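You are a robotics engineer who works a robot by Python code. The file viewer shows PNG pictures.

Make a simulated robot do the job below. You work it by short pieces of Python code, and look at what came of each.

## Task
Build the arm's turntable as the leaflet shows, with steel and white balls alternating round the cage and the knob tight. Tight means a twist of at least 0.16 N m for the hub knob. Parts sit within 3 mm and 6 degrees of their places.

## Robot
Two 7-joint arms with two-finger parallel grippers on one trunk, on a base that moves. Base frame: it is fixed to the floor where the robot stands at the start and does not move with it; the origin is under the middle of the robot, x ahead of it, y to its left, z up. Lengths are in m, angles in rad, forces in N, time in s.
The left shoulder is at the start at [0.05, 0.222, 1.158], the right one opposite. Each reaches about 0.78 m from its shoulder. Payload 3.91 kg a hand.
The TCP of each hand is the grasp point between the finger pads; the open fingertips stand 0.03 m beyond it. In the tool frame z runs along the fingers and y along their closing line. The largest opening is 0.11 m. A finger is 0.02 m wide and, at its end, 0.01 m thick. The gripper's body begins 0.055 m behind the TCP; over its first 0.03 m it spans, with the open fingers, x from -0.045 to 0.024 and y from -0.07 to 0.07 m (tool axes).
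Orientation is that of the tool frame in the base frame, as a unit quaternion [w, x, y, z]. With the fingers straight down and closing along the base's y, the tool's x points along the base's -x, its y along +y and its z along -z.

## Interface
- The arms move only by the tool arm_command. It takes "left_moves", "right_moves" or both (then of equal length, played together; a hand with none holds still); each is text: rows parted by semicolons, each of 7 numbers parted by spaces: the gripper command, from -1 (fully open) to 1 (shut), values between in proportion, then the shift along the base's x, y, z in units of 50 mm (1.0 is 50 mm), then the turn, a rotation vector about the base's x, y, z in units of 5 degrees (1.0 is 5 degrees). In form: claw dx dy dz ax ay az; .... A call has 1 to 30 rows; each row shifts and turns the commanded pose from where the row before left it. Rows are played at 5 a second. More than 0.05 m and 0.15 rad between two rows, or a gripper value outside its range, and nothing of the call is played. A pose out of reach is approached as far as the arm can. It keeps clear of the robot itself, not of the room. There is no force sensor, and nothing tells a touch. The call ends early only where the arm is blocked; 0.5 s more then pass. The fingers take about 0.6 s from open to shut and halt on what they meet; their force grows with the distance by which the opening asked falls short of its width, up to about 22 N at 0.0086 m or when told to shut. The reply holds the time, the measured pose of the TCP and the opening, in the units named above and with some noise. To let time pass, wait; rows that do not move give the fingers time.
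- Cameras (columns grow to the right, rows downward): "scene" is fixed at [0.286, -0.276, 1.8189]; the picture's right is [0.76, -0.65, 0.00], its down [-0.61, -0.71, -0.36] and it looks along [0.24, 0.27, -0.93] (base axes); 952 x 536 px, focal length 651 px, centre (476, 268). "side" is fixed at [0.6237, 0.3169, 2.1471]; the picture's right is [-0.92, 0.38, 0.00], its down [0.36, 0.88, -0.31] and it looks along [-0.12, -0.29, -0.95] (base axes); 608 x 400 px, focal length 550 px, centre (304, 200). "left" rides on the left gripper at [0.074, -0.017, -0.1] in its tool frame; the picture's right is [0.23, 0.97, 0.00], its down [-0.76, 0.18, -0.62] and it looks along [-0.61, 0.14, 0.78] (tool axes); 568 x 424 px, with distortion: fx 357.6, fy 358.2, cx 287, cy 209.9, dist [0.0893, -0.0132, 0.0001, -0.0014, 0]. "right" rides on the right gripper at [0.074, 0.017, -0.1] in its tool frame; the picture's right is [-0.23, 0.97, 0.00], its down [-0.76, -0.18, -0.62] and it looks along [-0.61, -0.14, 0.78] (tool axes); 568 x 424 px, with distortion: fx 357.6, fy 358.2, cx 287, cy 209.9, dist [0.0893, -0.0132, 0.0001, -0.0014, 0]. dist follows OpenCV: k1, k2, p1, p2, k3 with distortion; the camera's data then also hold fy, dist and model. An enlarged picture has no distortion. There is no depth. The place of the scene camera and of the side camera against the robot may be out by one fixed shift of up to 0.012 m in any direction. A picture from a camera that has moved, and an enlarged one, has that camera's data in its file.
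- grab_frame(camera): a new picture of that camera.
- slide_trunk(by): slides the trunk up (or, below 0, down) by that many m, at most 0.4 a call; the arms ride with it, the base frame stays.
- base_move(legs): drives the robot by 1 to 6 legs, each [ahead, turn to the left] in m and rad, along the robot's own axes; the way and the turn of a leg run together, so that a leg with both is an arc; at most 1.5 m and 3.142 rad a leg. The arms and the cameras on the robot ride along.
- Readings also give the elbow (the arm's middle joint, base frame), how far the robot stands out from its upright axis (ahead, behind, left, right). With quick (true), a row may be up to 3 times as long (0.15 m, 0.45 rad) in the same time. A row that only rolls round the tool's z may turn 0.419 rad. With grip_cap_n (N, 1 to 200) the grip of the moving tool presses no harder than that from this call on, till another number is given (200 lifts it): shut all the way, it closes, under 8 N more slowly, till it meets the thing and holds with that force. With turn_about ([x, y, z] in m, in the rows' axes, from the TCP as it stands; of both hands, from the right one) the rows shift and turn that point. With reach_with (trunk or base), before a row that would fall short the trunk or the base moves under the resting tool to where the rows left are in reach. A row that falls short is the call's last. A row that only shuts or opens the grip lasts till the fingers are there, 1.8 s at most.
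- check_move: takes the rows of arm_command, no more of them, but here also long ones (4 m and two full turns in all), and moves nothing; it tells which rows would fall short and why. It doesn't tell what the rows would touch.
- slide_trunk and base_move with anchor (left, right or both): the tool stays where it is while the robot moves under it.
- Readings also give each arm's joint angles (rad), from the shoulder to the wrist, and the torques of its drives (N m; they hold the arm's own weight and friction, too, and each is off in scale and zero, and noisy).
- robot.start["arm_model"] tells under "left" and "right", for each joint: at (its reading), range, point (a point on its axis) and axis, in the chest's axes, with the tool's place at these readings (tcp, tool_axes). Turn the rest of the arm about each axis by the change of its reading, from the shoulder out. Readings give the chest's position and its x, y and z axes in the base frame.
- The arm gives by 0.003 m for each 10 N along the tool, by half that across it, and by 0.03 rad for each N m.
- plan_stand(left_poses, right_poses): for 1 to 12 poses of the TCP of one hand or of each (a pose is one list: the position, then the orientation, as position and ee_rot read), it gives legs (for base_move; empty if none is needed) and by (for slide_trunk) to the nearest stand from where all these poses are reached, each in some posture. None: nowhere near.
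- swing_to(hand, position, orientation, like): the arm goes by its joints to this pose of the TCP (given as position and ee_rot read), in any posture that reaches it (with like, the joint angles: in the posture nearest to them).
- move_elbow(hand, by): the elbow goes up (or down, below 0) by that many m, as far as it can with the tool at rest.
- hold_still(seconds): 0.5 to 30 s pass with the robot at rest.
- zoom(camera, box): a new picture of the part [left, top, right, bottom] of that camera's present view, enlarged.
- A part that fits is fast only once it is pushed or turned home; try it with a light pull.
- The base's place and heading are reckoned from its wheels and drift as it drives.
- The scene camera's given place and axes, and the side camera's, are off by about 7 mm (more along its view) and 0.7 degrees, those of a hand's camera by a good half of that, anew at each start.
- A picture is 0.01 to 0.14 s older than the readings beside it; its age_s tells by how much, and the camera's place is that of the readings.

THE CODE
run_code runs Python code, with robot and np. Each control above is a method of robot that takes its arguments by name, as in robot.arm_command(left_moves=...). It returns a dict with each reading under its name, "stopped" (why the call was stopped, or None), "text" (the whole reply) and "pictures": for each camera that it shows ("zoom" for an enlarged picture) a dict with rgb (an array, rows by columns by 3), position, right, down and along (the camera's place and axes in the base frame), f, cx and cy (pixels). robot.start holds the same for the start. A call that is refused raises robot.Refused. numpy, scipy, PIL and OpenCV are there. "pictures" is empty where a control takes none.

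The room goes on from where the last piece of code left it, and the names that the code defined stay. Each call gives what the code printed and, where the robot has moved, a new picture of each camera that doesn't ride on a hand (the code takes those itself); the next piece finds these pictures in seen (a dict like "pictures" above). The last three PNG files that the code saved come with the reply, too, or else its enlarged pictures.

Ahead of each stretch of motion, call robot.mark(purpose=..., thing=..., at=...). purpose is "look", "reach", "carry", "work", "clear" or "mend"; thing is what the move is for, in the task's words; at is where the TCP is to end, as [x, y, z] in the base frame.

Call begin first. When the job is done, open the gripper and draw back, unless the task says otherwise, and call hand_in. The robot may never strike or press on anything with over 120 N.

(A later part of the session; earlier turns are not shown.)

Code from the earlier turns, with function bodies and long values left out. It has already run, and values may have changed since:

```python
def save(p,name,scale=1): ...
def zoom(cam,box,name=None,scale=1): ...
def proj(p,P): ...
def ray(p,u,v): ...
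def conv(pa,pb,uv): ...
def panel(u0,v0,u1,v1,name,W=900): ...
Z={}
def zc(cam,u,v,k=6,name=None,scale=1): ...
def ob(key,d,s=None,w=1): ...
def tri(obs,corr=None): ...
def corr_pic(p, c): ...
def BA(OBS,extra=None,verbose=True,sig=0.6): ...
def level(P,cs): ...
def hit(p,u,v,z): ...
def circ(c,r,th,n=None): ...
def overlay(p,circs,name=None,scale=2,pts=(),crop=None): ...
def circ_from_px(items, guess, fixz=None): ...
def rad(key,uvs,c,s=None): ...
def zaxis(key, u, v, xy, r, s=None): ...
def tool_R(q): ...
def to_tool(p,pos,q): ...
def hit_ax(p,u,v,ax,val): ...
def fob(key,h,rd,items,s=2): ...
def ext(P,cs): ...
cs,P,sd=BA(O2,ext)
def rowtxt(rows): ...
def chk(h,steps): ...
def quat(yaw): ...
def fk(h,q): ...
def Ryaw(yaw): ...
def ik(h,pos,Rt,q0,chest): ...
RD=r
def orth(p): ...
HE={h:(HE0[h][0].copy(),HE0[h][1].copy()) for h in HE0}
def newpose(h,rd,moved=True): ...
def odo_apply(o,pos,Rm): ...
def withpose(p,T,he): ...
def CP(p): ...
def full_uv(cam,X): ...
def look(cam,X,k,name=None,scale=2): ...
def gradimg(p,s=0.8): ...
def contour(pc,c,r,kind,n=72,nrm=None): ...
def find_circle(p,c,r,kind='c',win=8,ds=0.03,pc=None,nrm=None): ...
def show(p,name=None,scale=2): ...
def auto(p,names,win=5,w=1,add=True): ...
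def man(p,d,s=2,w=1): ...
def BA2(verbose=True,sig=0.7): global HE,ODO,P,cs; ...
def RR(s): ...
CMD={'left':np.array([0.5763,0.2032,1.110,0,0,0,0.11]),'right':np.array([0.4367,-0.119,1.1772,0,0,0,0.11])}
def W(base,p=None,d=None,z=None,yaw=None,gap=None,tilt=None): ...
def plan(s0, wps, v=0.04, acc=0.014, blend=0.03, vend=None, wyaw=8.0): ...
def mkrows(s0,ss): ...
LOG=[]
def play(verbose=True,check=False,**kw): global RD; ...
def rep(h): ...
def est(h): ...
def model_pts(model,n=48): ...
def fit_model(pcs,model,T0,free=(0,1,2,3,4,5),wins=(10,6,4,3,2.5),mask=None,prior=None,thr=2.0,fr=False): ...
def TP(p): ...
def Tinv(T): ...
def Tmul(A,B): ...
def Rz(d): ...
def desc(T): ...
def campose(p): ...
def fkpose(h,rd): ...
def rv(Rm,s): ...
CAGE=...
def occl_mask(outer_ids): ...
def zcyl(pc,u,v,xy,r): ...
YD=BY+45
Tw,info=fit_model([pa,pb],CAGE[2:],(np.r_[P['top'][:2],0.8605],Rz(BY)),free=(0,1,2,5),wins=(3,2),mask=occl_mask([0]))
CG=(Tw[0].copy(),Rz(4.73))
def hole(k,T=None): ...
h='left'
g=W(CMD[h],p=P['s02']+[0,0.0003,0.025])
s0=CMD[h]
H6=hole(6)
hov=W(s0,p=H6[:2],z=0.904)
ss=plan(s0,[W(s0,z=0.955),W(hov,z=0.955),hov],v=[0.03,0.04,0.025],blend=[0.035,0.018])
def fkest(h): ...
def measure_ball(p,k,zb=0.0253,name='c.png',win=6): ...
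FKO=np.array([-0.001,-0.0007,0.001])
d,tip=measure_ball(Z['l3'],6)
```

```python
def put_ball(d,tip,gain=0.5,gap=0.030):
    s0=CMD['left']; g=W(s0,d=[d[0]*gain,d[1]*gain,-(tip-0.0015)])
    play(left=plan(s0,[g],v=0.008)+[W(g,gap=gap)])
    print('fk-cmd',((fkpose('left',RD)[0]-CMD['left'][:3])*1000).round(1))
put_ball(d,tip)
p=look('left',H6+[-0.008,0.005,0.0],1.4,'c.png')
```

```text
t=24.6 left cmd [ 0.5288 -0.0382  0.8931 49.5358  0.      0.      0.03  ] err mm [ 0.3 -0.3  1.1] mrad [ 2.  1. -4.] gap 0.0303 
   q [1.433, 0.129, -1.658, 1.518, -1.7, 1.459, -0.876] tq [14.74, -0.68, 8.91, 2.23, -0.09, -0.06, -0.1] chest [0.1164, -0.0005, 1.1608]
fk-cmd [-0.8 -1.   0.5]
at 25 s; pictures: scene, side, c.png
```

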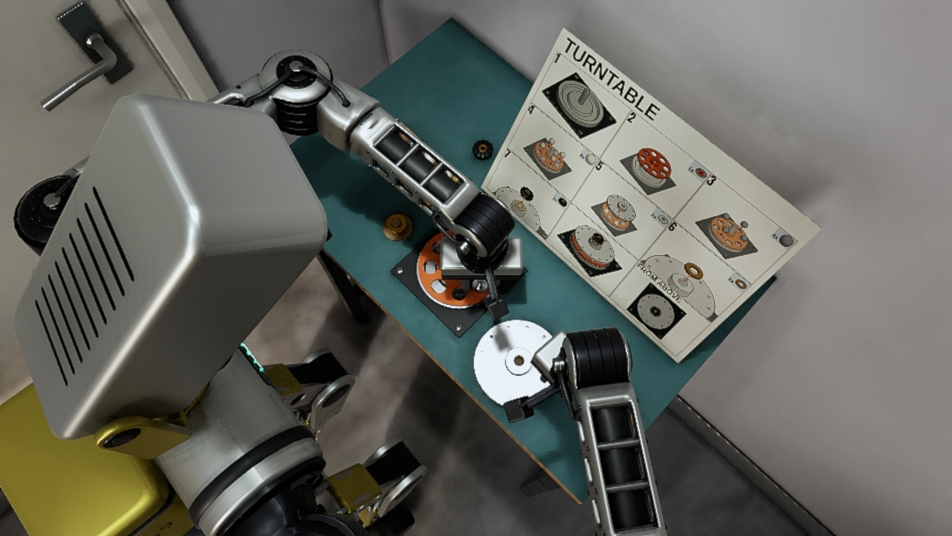

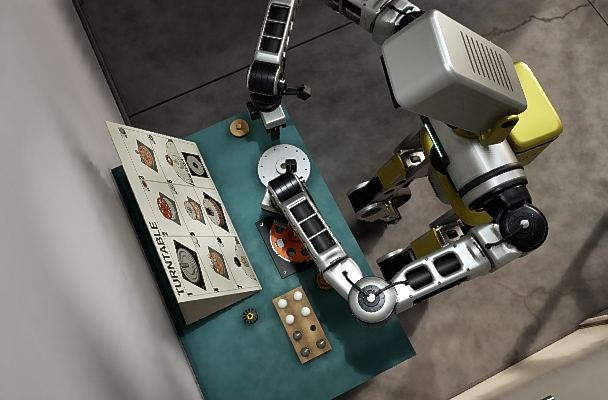

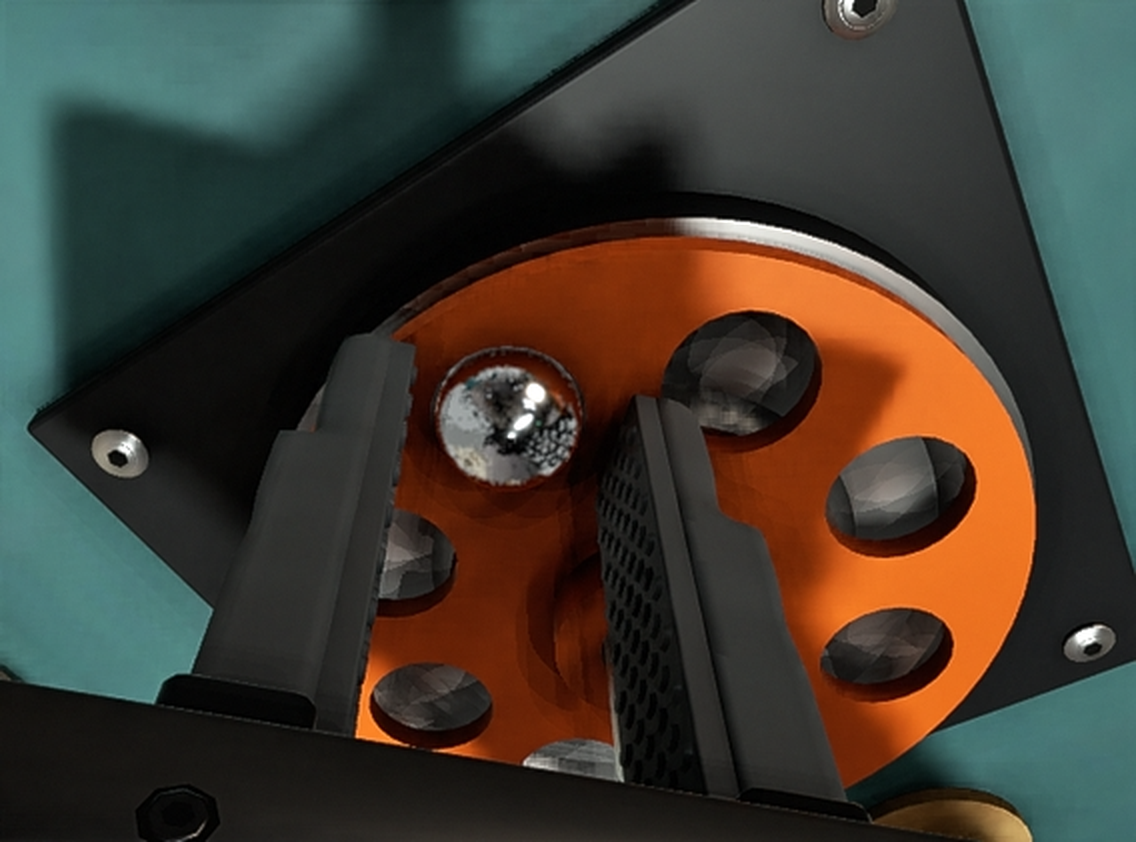

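```python
def pick_ball(n,label,yaw,zup,bl=0.018):
    s0=CMD['left']; g=W(s0,p=P[n]+[-0.0003,-0.0003,0.025],yaw=yaw,gap=0.036)
    ss=plan(s0,[W(s0,z=zup),W(g,z=max(zup-0.012,0.935)),g],v=[0.03,0.045,0.025],blend=[bl,0.028])
    c=play(left=ss,check=True); assert 'every row' in c,c
    robot.mark(purpose='reach',thing=label,at=[float(x) for x in g[:3]])
    play(left=ss+[W(g,gap=0.013)])
    assert 0.018<RD['left_finger_gap']<0.024
def carry_ball(k,label,yaw,zup,bl=0.018):
    s0=CMD['left']; Hk=hole(k); hov=W(s0,p=Hk[:2],z=0.904,yaw=yaw)
    ss=plan(s0,[W(s0,z=max(zup-0.012,0.935)),W(hov,z=zup),hov],v=[0.03,0.045,0.025],blend=[0.028,bl])
    c=play(left=ss,check=True); assert 'every row' in c,c
    robot.mark(purpose='carry',thing=label,at=[float(Hk[0]),float(Hk[1]),0.893])
    play(left=ss)
    p=look('left',Hk,1.1); return measure_ball(p,k)
pick_ball('s12','steel ball 2',YD,0.955)
d,tip=carry_ball(0,'steel ball 2',YD,0.94)
```

```text
t=28.3 left cmd [ 0.6103  0.2259  0.8846 49.5358  0.      0.      0.013 ] err mm [-1.5 -0.6  0.6] mrad [ 1. -6. -6.] gap 0.0207 
   q [1.403, 0.759, -1.607, 1.529, -1.691, 1.41, -1.499] tq [15.11, 1.34, 9.74, 2.08, 0.07, 0.08, -0.14] chest [0.1165, -0.0005, 1.1608]
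t=30.9 left cmd [ 0.5697  0.0097  0.904  49.5358  0.      0.      0.013 ] err mm [0.7 0.7 1.4] mrad [-4.  0. -4.] gap 0.0207 
   q [1.47, 0.251, -1.637, 1.485, -1.66, 1.468, -1.04] tq [14.98, -0.25, 9.59, 2.19, -0.05, -0.06, -0.07] chest [0.1172, -0.0005, 1.1555]
cage(fk frame) pos [524.96   4.92 861.75] tilt(deg) [0. 0.] yaw 4.63 165 0.26 | ball in tool [-0.4  0.2 25.3] | hole-ball [ -0.7  -2.  -17.4] | fk-cmd [0.7 0.4 0.5] tip above cage 12.7
at 31 s; pictures: scene, side, c.png
```

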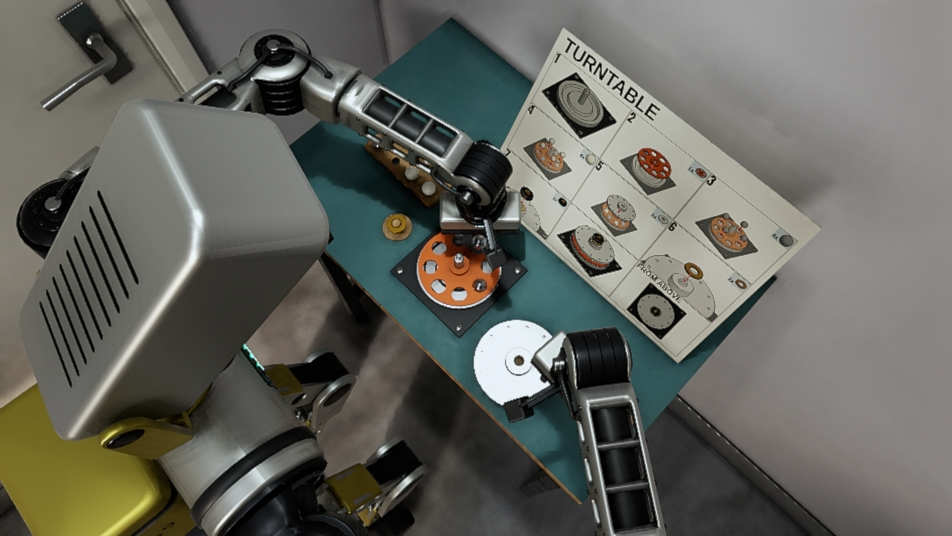

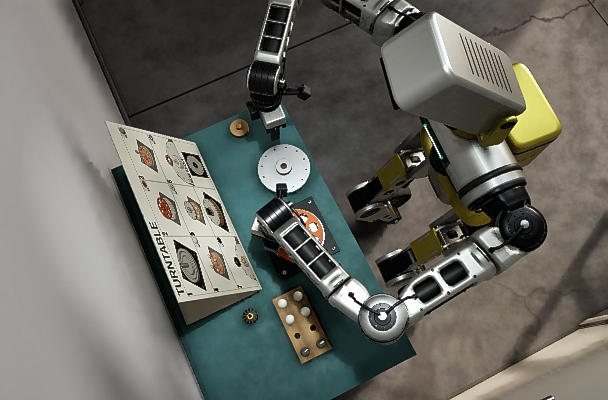

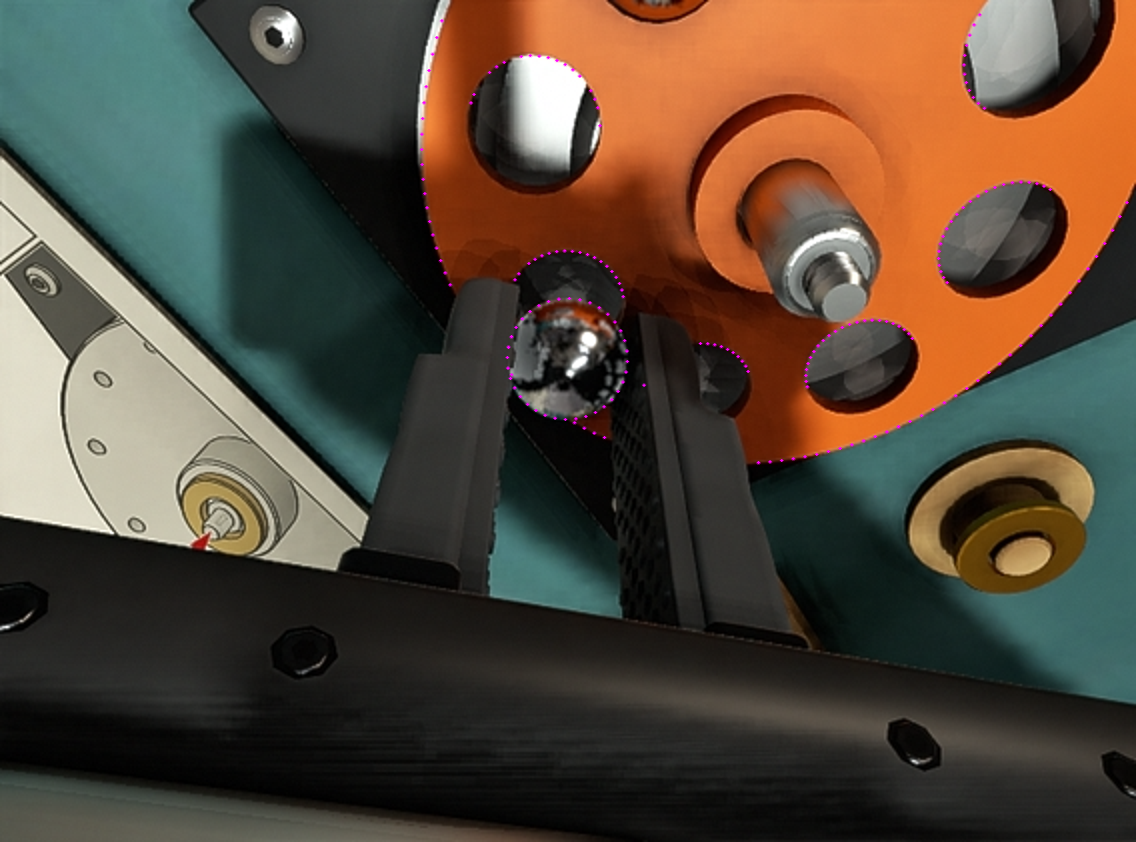

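```python
put_ball(d,tip,gain=0.65)
p=look('left',hole(0),1.4,'c.png')
p2=look('left',P['wash'],4,'b.png'); Z['l_wash2']=p2; RDW=RD
```

```text
t=31.8 left cmd [ 0.5692  0.0085  0.8928 49.5358  0.      0.      0.03  ] err mm [1.3 0.7 0.4] mrad [-3.  3. -4.] gap 0.0307 
   q [1.452, 0.243, -1.649, 1.47, -1.674, 1.45, -1.044] tq [15.03, -1.29, 9.27, 1.69, -0.04, -0.01, -0.1] chest [0.1172, -0.0006, 1.1555]
fk-cmd [1.5 0.3 0.6]
at 32 s; pictures: scene, side, c.png, b.png
```

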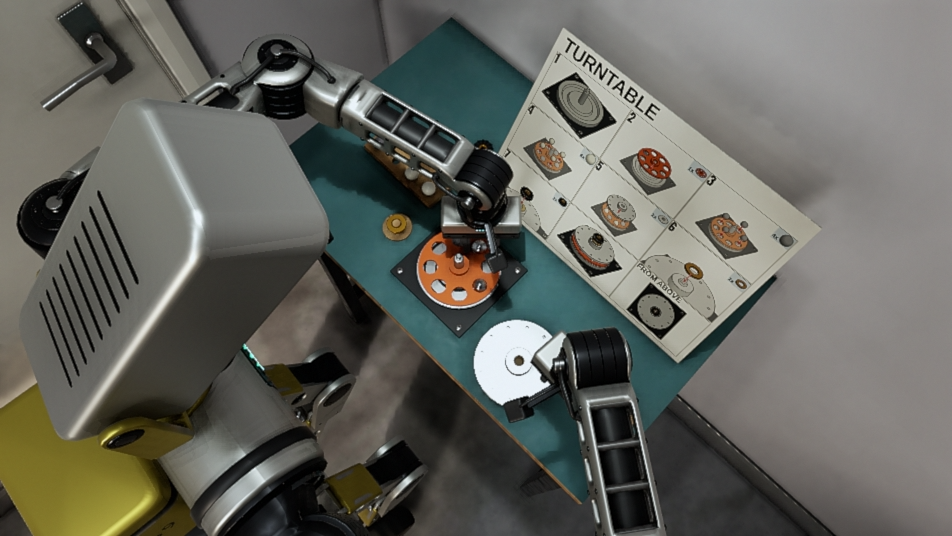

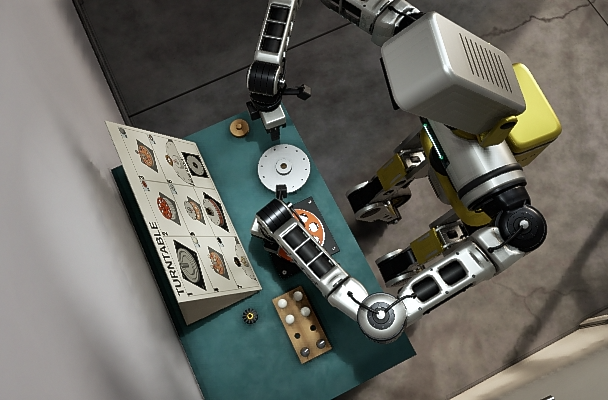

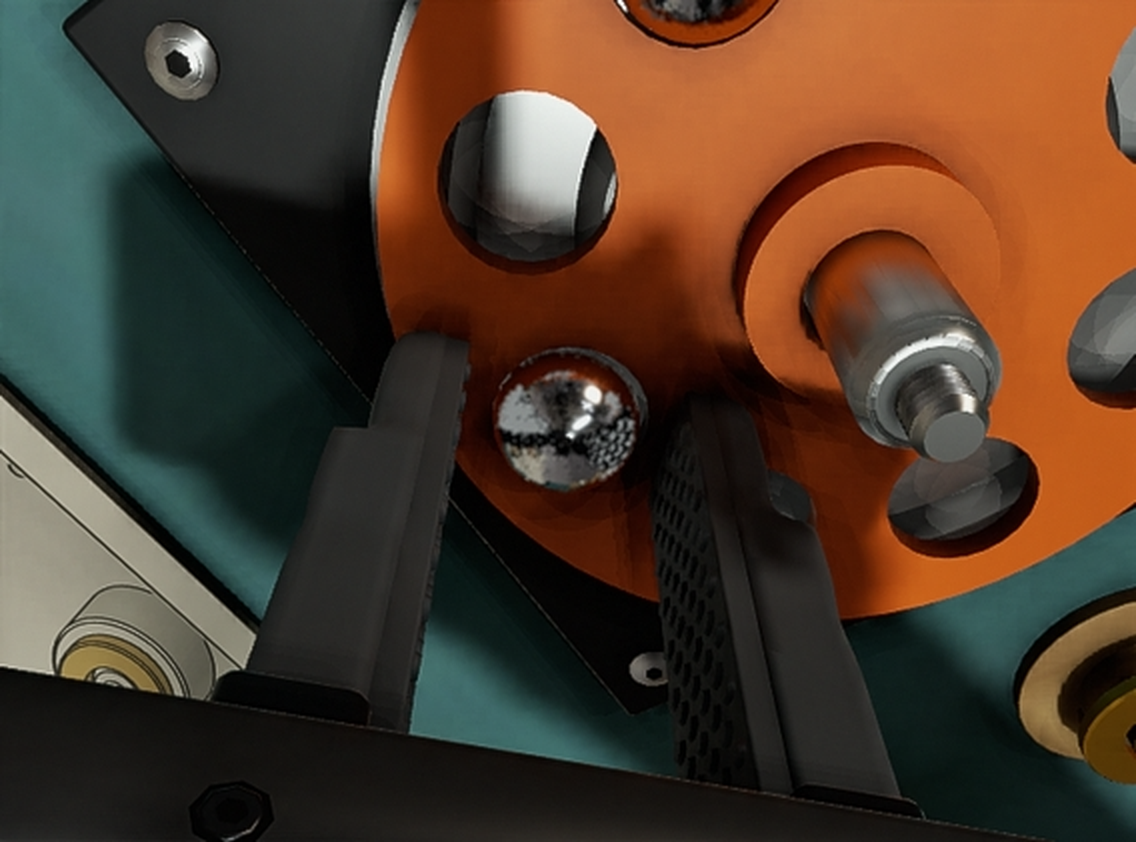

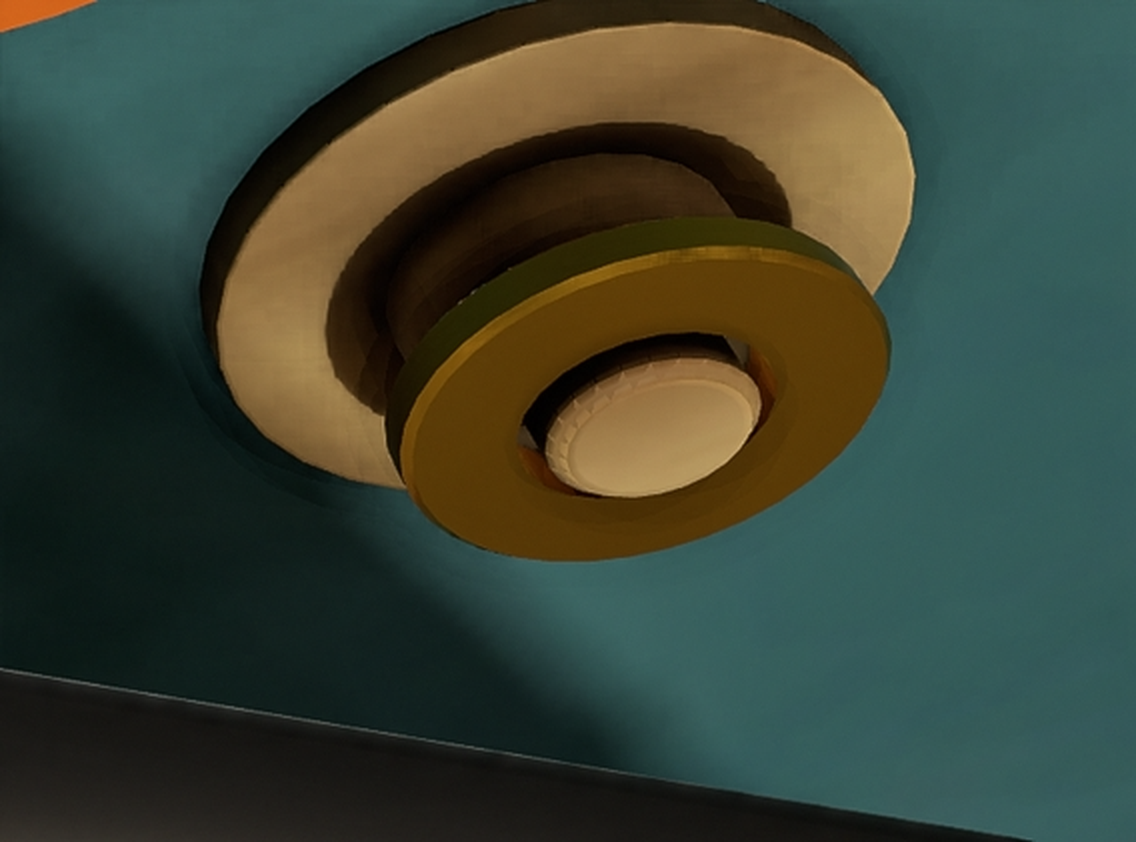

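```python
pick_ball('s03','steel ball 3',YD,0.94)
d,tip=carry_ball(4,'steel ball 3',YD,0.94)
```

```text
t=35.4 left cmd [ 0.567   0.2625  0.8846 49.5358  0.      0.      0.013 ] err mm [ 1.  -0.1 -1.3] mrad [-3.  1. -4.] gap 0.0207 
   q [1.417, 0.948, -1.642, 1.726, -1.691, 1.388, -1.489] tq [12.13, 0.15, 9.18, 1.77, 0.01, -0.02, -0.13] chest [0.1177, -0.0012, 1.1588]
t=38.2 left cmd [ 0.48    0.0023  0.904  49.5358  0.      0.      0.013 ] err mm [ 1.4  0.5 -0.3] mrad [-3.  1. -4.] gap 0.0207 
   q [1.438, 0.295, -1.656, 1.831, -1.728, 1.482, -0.731] tq [13.51, -1.18, 9.46, 1.84, 0.02, -0.07, -0.1] chest [0.1186, -0.0011, 1.1628]
cage(fk frame) pos [526.63   4.77 862.96] tilt(deg) [0. 0.] yaw 4.85 204 0.25 | ball in tool [ 0.2  0.  25.3] | hole-ball [ -1.1  -0.1 -16.6] | fk-cmd [ 3.  -1.   0.8] tip above cage 11.9
at 38 s; pictures: scene, side, c.png
```

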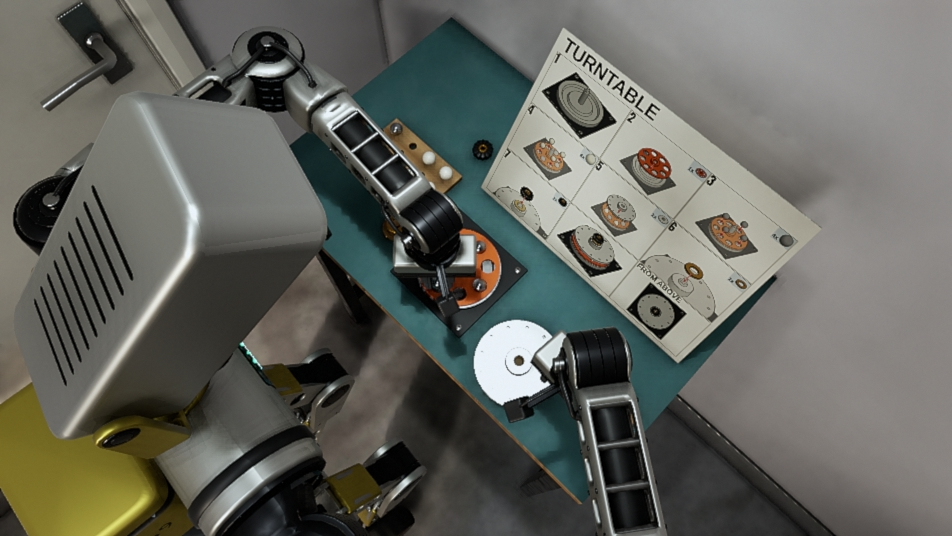

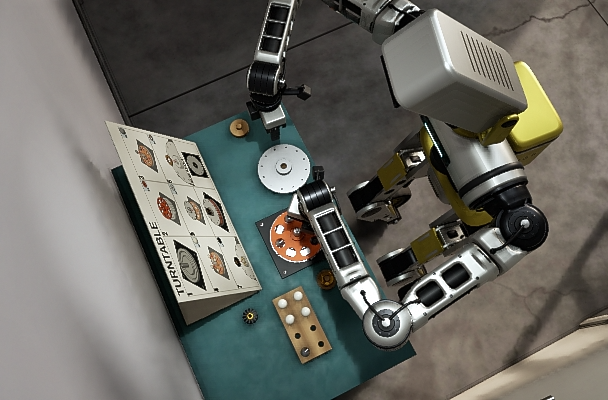

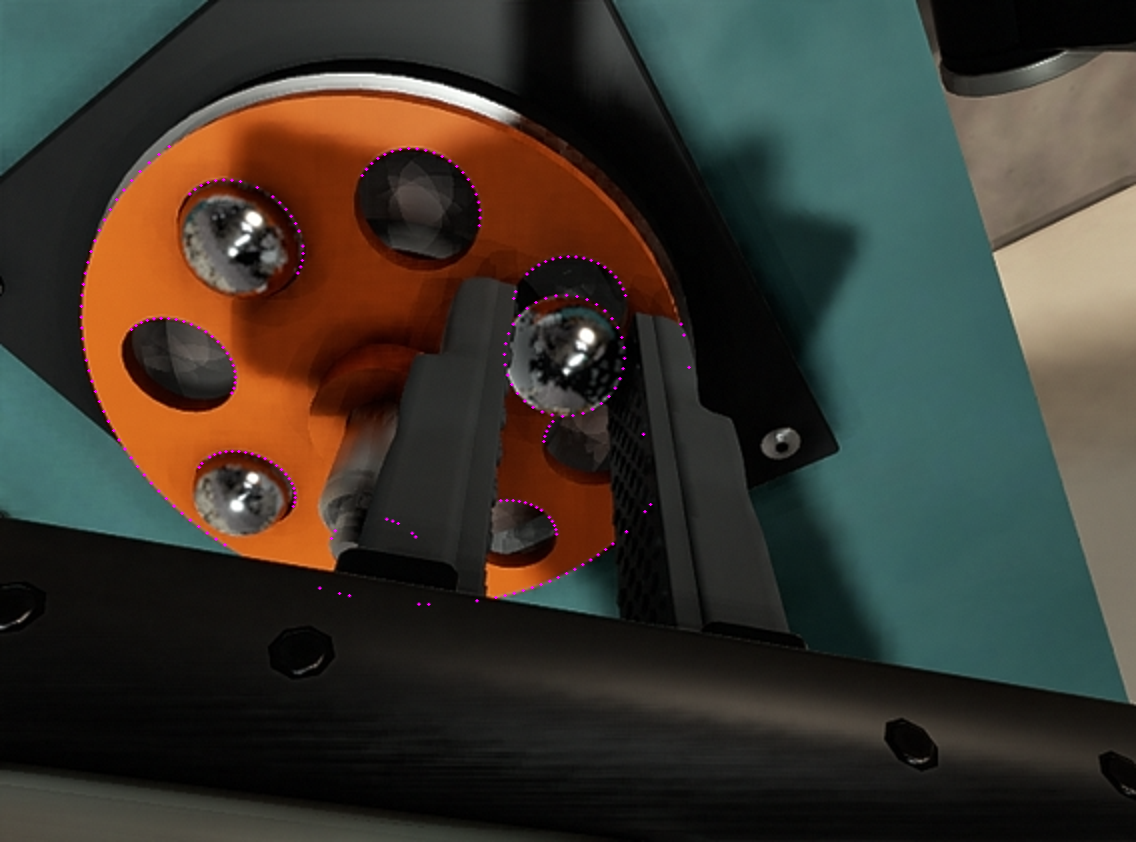

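```python
put_ball(d,tip,gain=0.7)
p=look('left',hole(4),1.4,'c.png')
```

```text
t=39.1 left cmd [ 0.4792  0.0023  0.8936 49.5358  0.      0.      0.03  ] err mm [ 1.1  1.  -0.7] mrad [-3.  1. -4.] gap 0.0306 
   q [1.419, 0.297, -1.674, 1.829, -1.749, 1.464, -0.731] tq [12.74, -0.46, 9.36, 2.02, 0.03, -0.07, -0.11] chest [0.1185, -0.0011, 1.1628]
fk-cmd [ 1.8  0.2 -0.3]
at 39 s; pictures: scene, side, c.png
```

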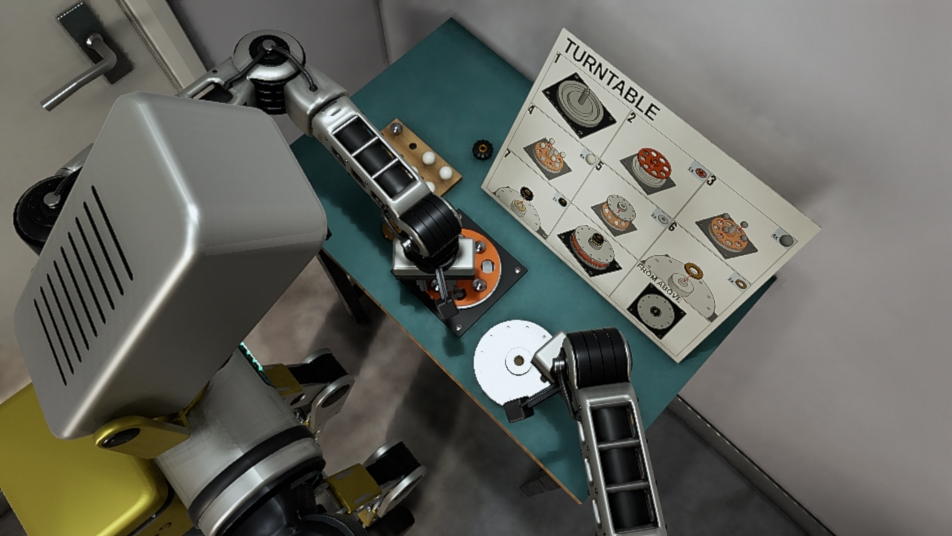

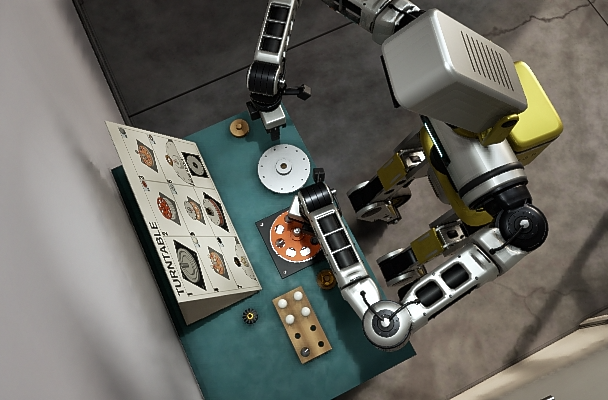

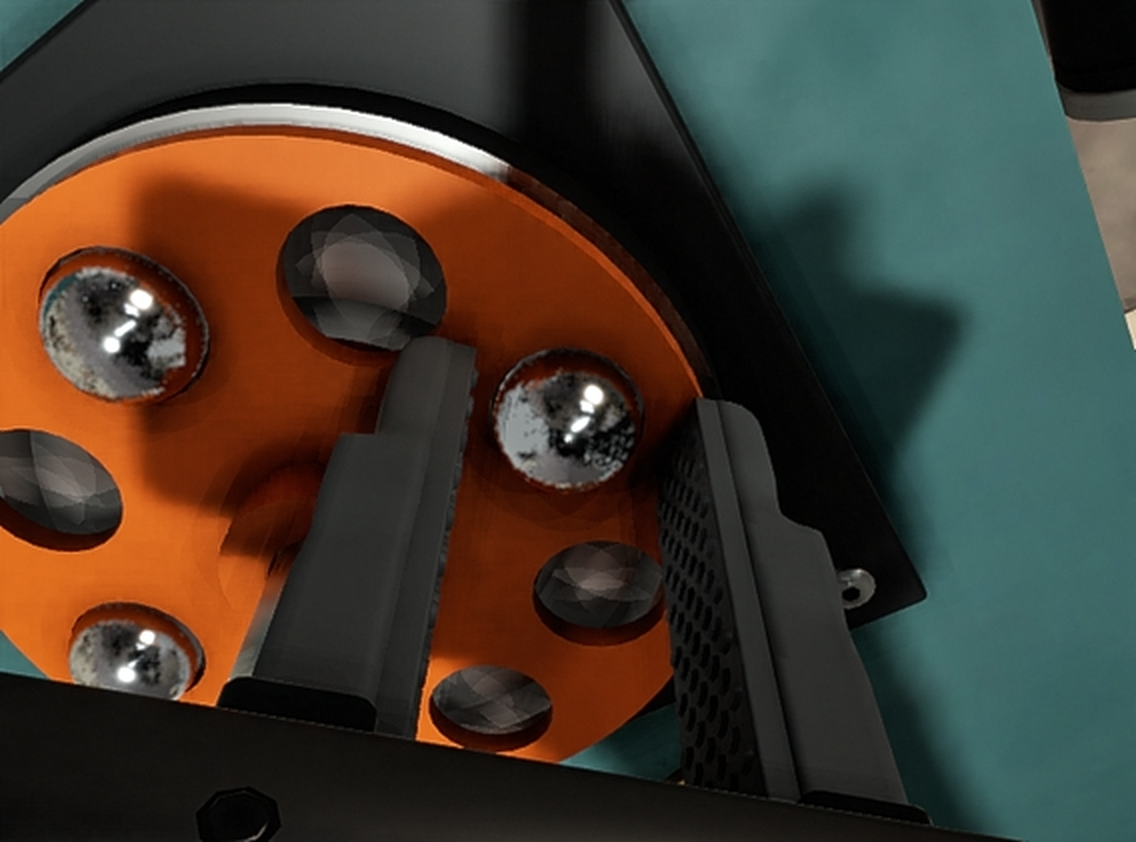

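```python
pick_ball('s13','steel ball 4',YD,0.952)
d,tip=carry_ball(2,'steel ball 4',YD,0.935)
```

```text
t=43.0 left cmd [ 0.6072  0.2657  0.8846 49.5358  0.      0.      0.013 ] err mm [ 0.6  0.2 -0.4] mrad [-4. -2. -4.] gap 0.0204 
   q [1.384, 0.85, -1.6, 1.525, -1.686, 1.393, -1.593] tq [14.27, 0.8, 9.38, 1.81, -0.04, -0.05, -0.11] chest [0.1171, -0.0007, 1.1657]
t=45.6 left cmd [ 0.5211  0.0509  0.904  49.5358  0.      0.      0.013 ] err mm [-1.   0.  -1.3] mrad [-4. -2. -4.] gap 0.0204 
   q [1.433, 0.436, -1.614, 1.792, -1.716, 1.496, -0.916] tq [13.87, -0.9, 9.22, 2.4, -0.11, -0.09, -0.02] chest [0.1173, -0.0001, 1.1557]
cage(fk frame) pos [524.66   5.52 861.18] tilt(deg) [0. 0.] yaw 4.79 148 0.26 | ball in tool [ 0.1  0.2 25.3] | hole-ball [ -0.4  -1.  -16.9] | fk-cmd [ 0.3  0.6 -0.7] tip above cage 12.2
at 46 s; pictures: scene, side, c.png
```

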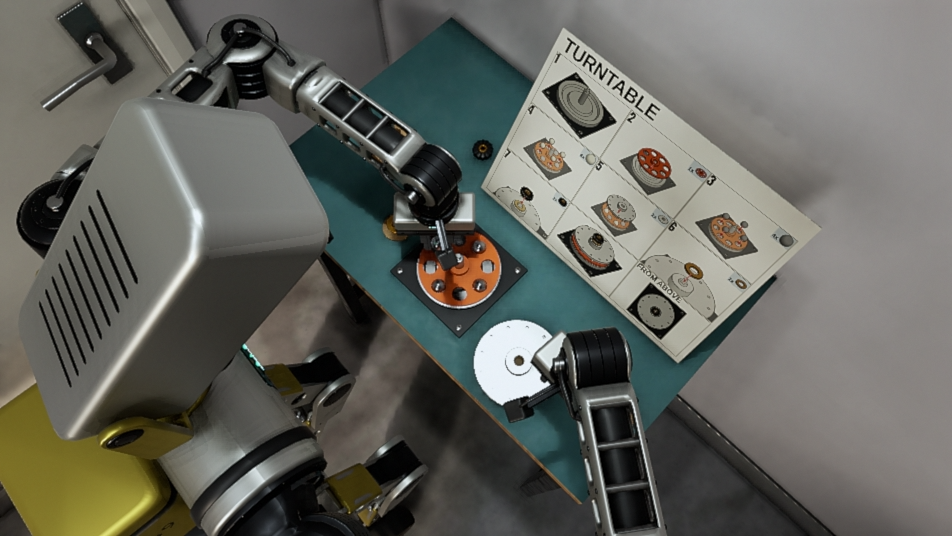

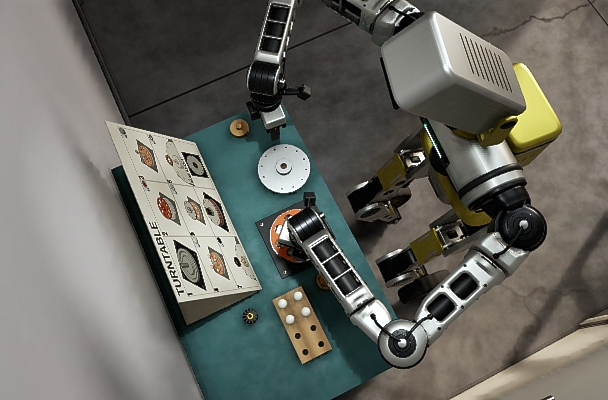

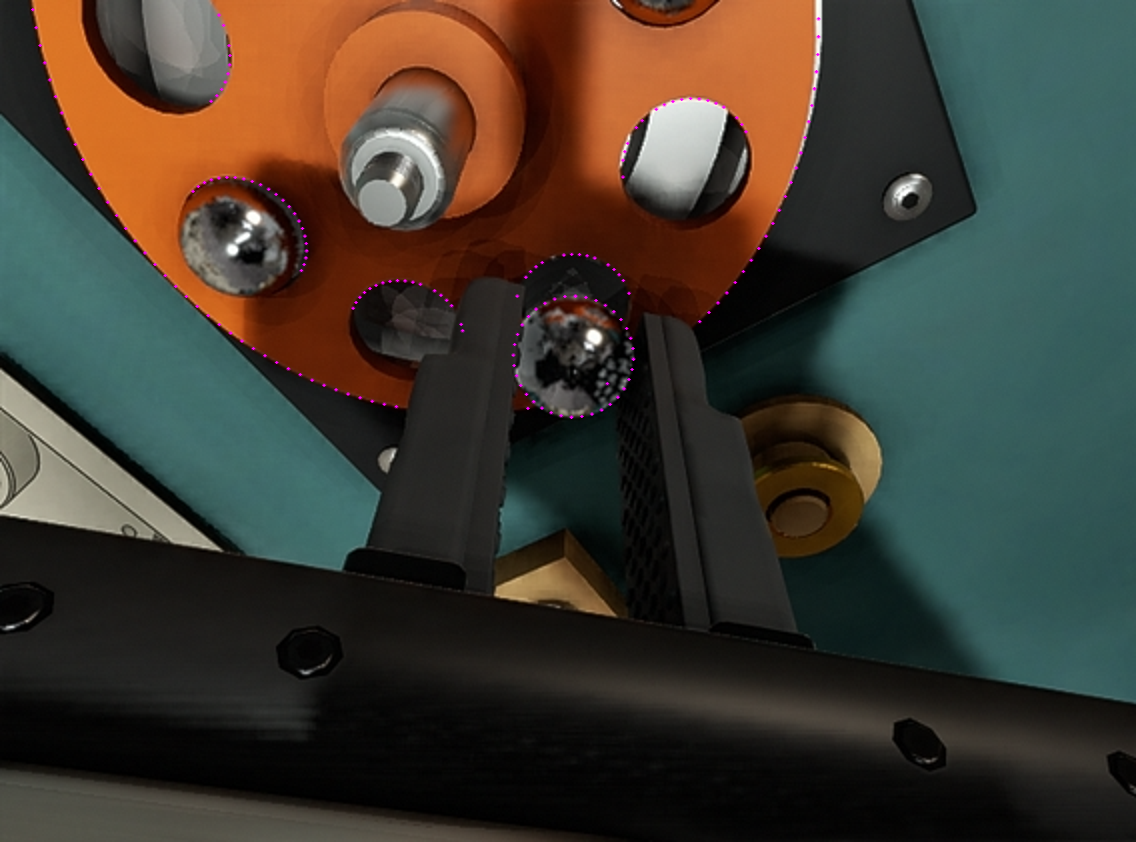

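```python
t=TP(p); 
print([ (hit_ax(t,u/2,v/2,0,0.0095)*1000).round(1) for u,v in [(474,346),(410,342),(380,400),(378,433),(341,433),(313,530),(252,675)]])
put_ball(d,tip,gain=0.7)
p=look('left',hole(2),1.2,'c.png')
Z['l_top2']=look('left',P['top'],4,'b.png')
```

```text
[array([  9.5, -16.5,  30.6]), array([  9.5, -25.2,  27.6]), array([  9.5, -26.7,  10.6]), array([  9.5, -25.8,   3. ]), array([  9.5, -29.8,   1.4]), array([  9.5, -29.2, -17.6]), array([  9.5, -30. , -38.9])]
t=46.5 left cmd [ 0.5208  0.0502  0.8933 49.5358  0.      0.      0.03  ] err mm [ 0.6 -0.1  0.8] mrad [-4.  0.  3.] gap 0.0307 
   q [1.415, 0.433, -1.627, 1.785, -1.735, 1.48, -0.909] tq [13.93, -0.1, 9.37, 1.7, -0.09, 0.04, -0.19] chest [0.1172, -0.0, 1.1557]
fk-cmd [-0.2  1.2 -0.5]
at 47 s; pictures: scene, side, c.png, b.png
```

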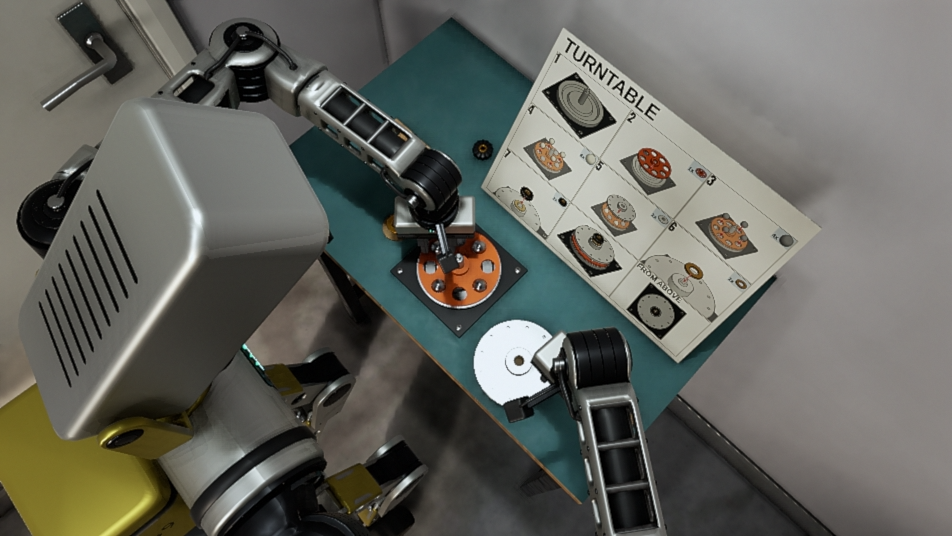

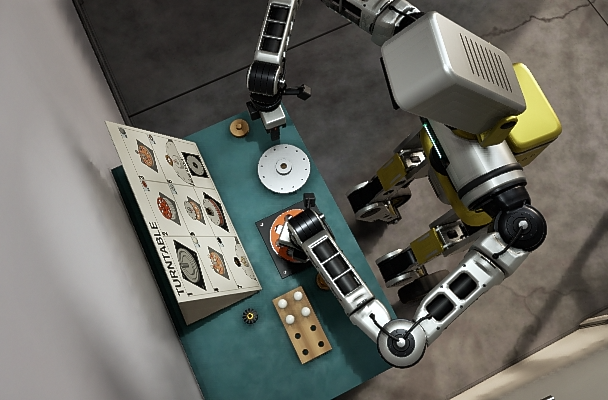

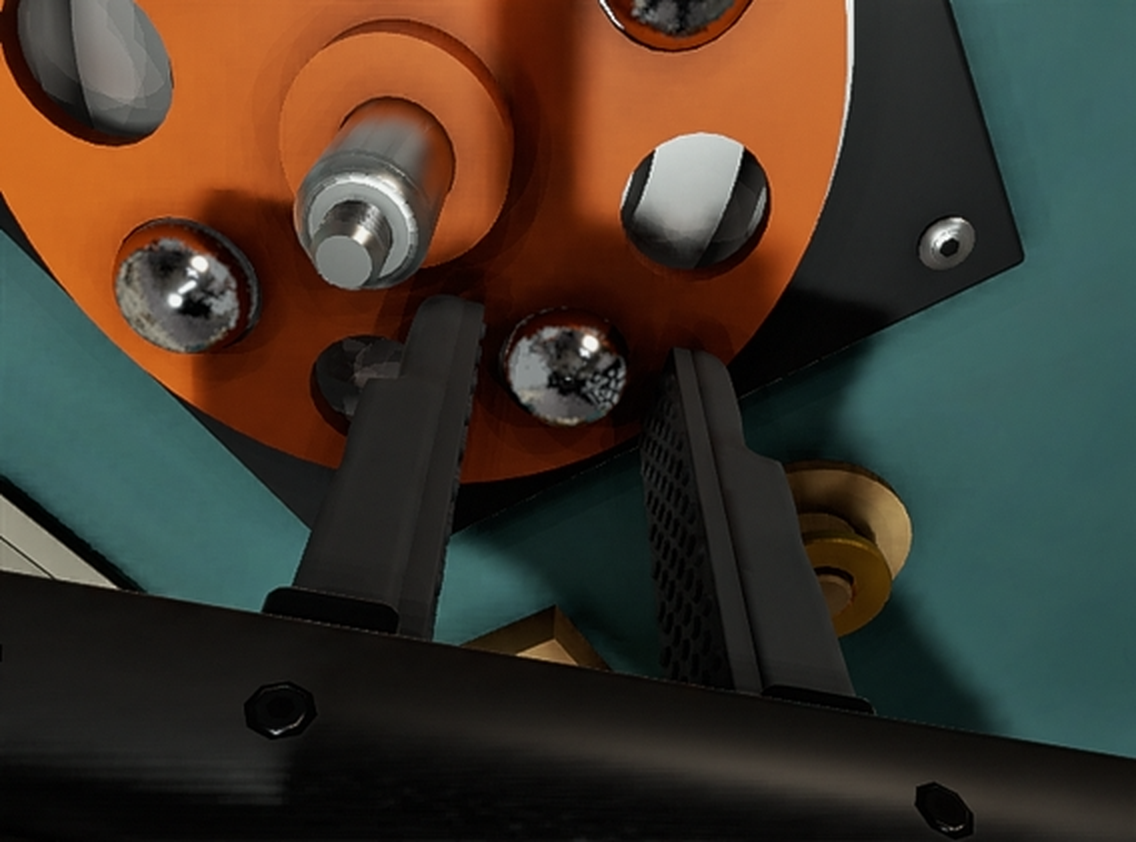

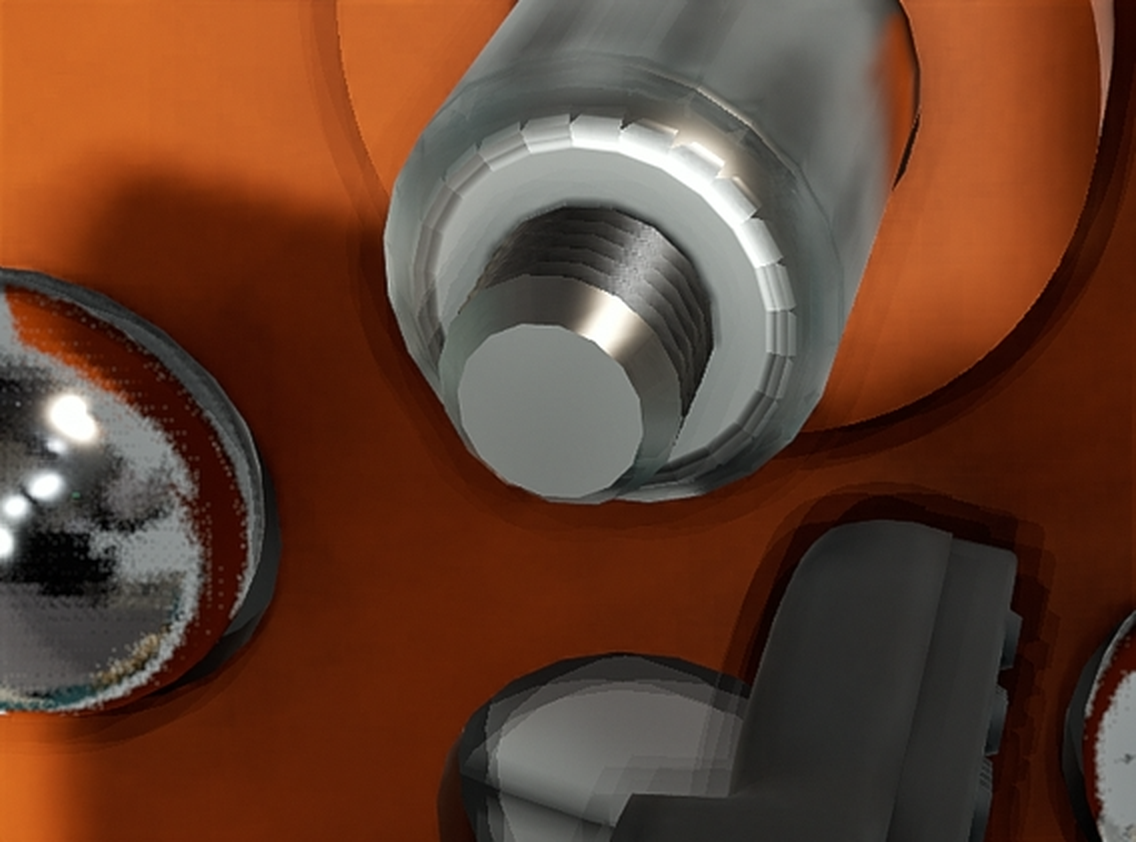

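```python
def pick_ball(n,label,yaw,zup,bl=0.018):
    s0=CMD['left']; g=W(s0,p=P[n]+[-0.0003,-0.0003,0.025],yaw=yaw,gap=0.036)
    ss=plan(s0,[W(s0,z=zup),W(g,z=max(zup-0.012,0.935)),g],v=[0.03,0.045,0.025],blend=[bl,0.028])
    c=play(left=ss,check=True); assert 'every row' in c,c
    robot.mark(purpose='reach',thing=label,at=[float(x) for x in g[:3]])
    play(left=ss+[W(g,gap=0.013)])
    assert 0.018<RD['left_finger_gap']<0.024
pick_ball('w10','white ball 1',YD,0.935)
d,tip=carry_ball(7,'white ball 1',YD,0.955)
```

```text
t=49.4 left cmd [ 0.6163  0.1459  0.8846 49.5358  0.      0.      0.013 ] err mm [-0.2 -1.1 -1.1] mrad [ 1. -2. -6.] gap 0.0205 
   q [1.407, 0.552, -1.595, 1.463, -1.698, 1.447, -1.36] tq [14.98, -0.21, 9.12, 1.65, -0.06, -0.09, -0.17] chest [0.1173, -0.0, 1.1557]
t=52.0 left cmd [ 0.5592 -0.0231  0.904  49.5358  0.      0.      0.013 ] err mm [-0.5 -0.   0.1] mrad [ 1. -2. -6.] gap 0.0205 
   q [1.433, 0.155, -1.597, 1.442, -1.7, 1.506, -0.988] tq [15.33, -0.35, 8.92, 2.54, -0.07, -0.07, -0.12] chest [0.1173, -0.0001, 1.1557]
cage(fk frame) pos [524.67   5.29 861.28] tilt(deg) [0. 0.] yaw 4.78 209 0.29 | ball in tool [-1.6  0.2 25.3] | hole-ball [ -1.2  -1.7 -16.7] | fk-cmd [ 0.2 -0.3 -0.7] tip above cage 12.0
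at 52 s; pictures: scene, side, c.png
```

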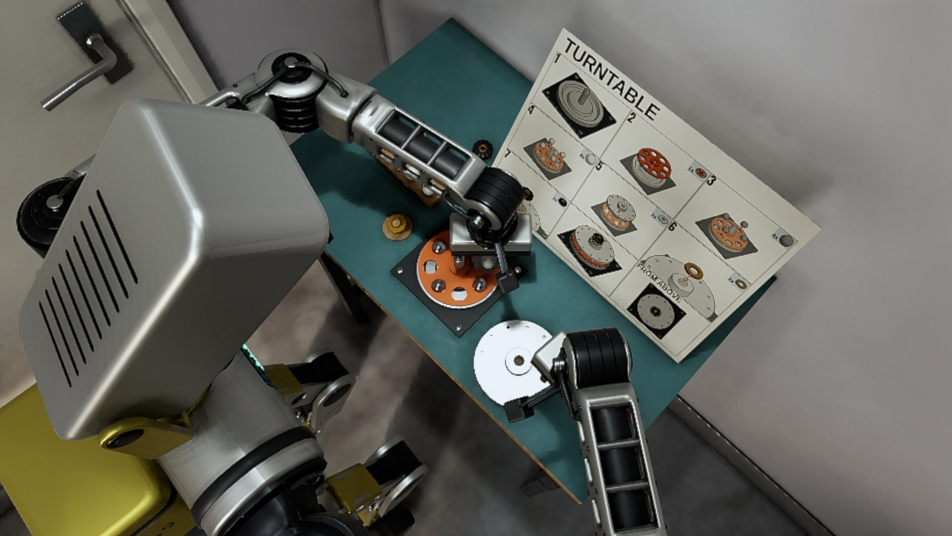

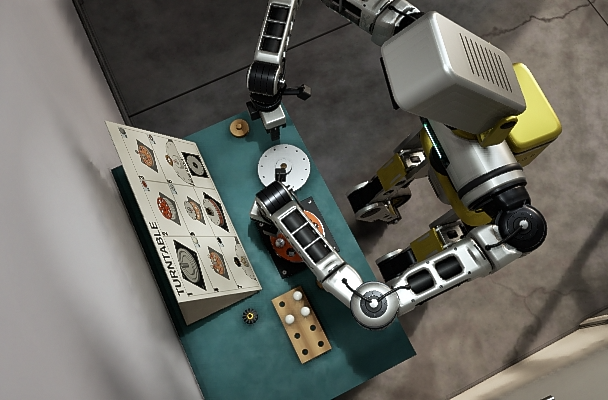

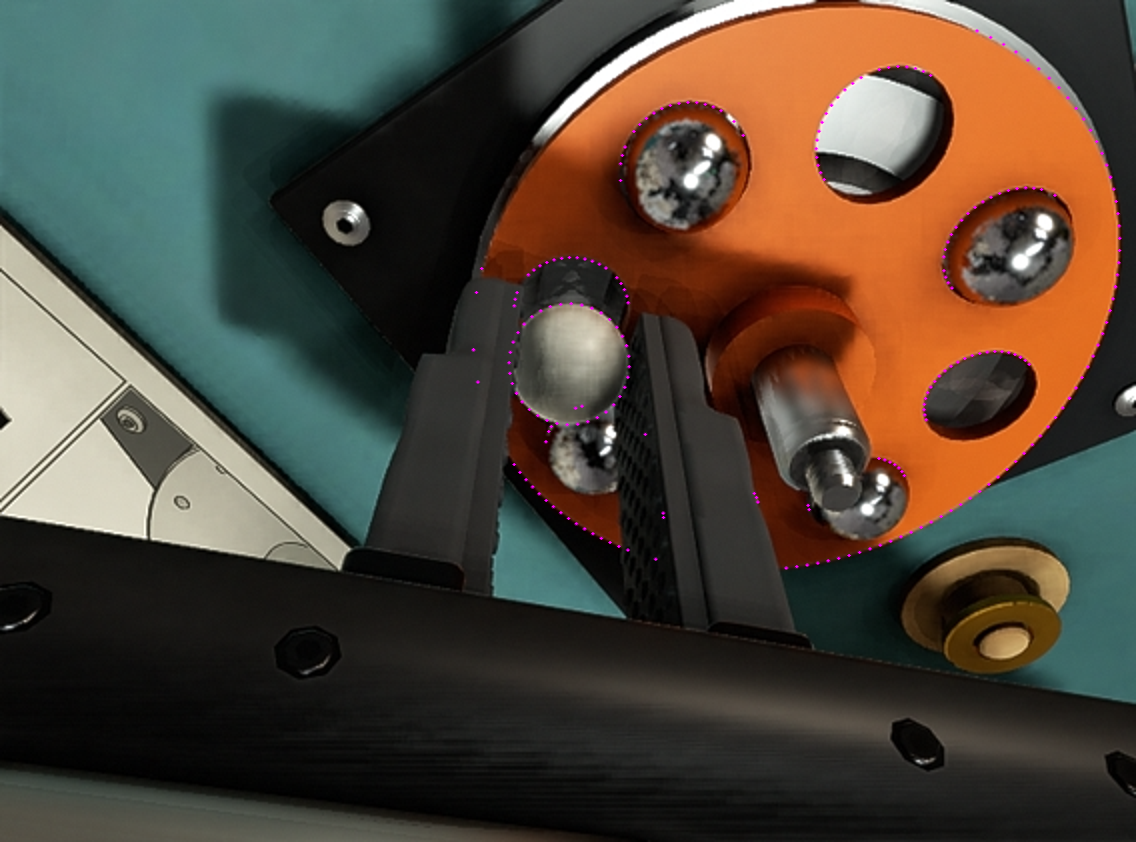

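```python
put_ball(d,tip,gain=0.75,gap=0.027)
p=look('left',hole(7),1.1,'c.png')
```

```text
t=53.1 left cmd [ 0.5582 -0.0244  0.8935 49.5358  0.      0.      0.027 ] err mm [-0.9  0.2  0.8] mrad [ 1. -2. -6.] gap 0.0263 
   q [1.417, 0.15, -1.609, 1.435, -1.712, 1.491, -0.986] tq [15.0, -0.82, 9.66, 2.2, -0.03, -0.01, -0.09] chest [0.1173, -0.0, 1.1557]
fk-cmd [-0.2  0.1 -0.1]
at 53 s; pictures: scene, side, c.png
```

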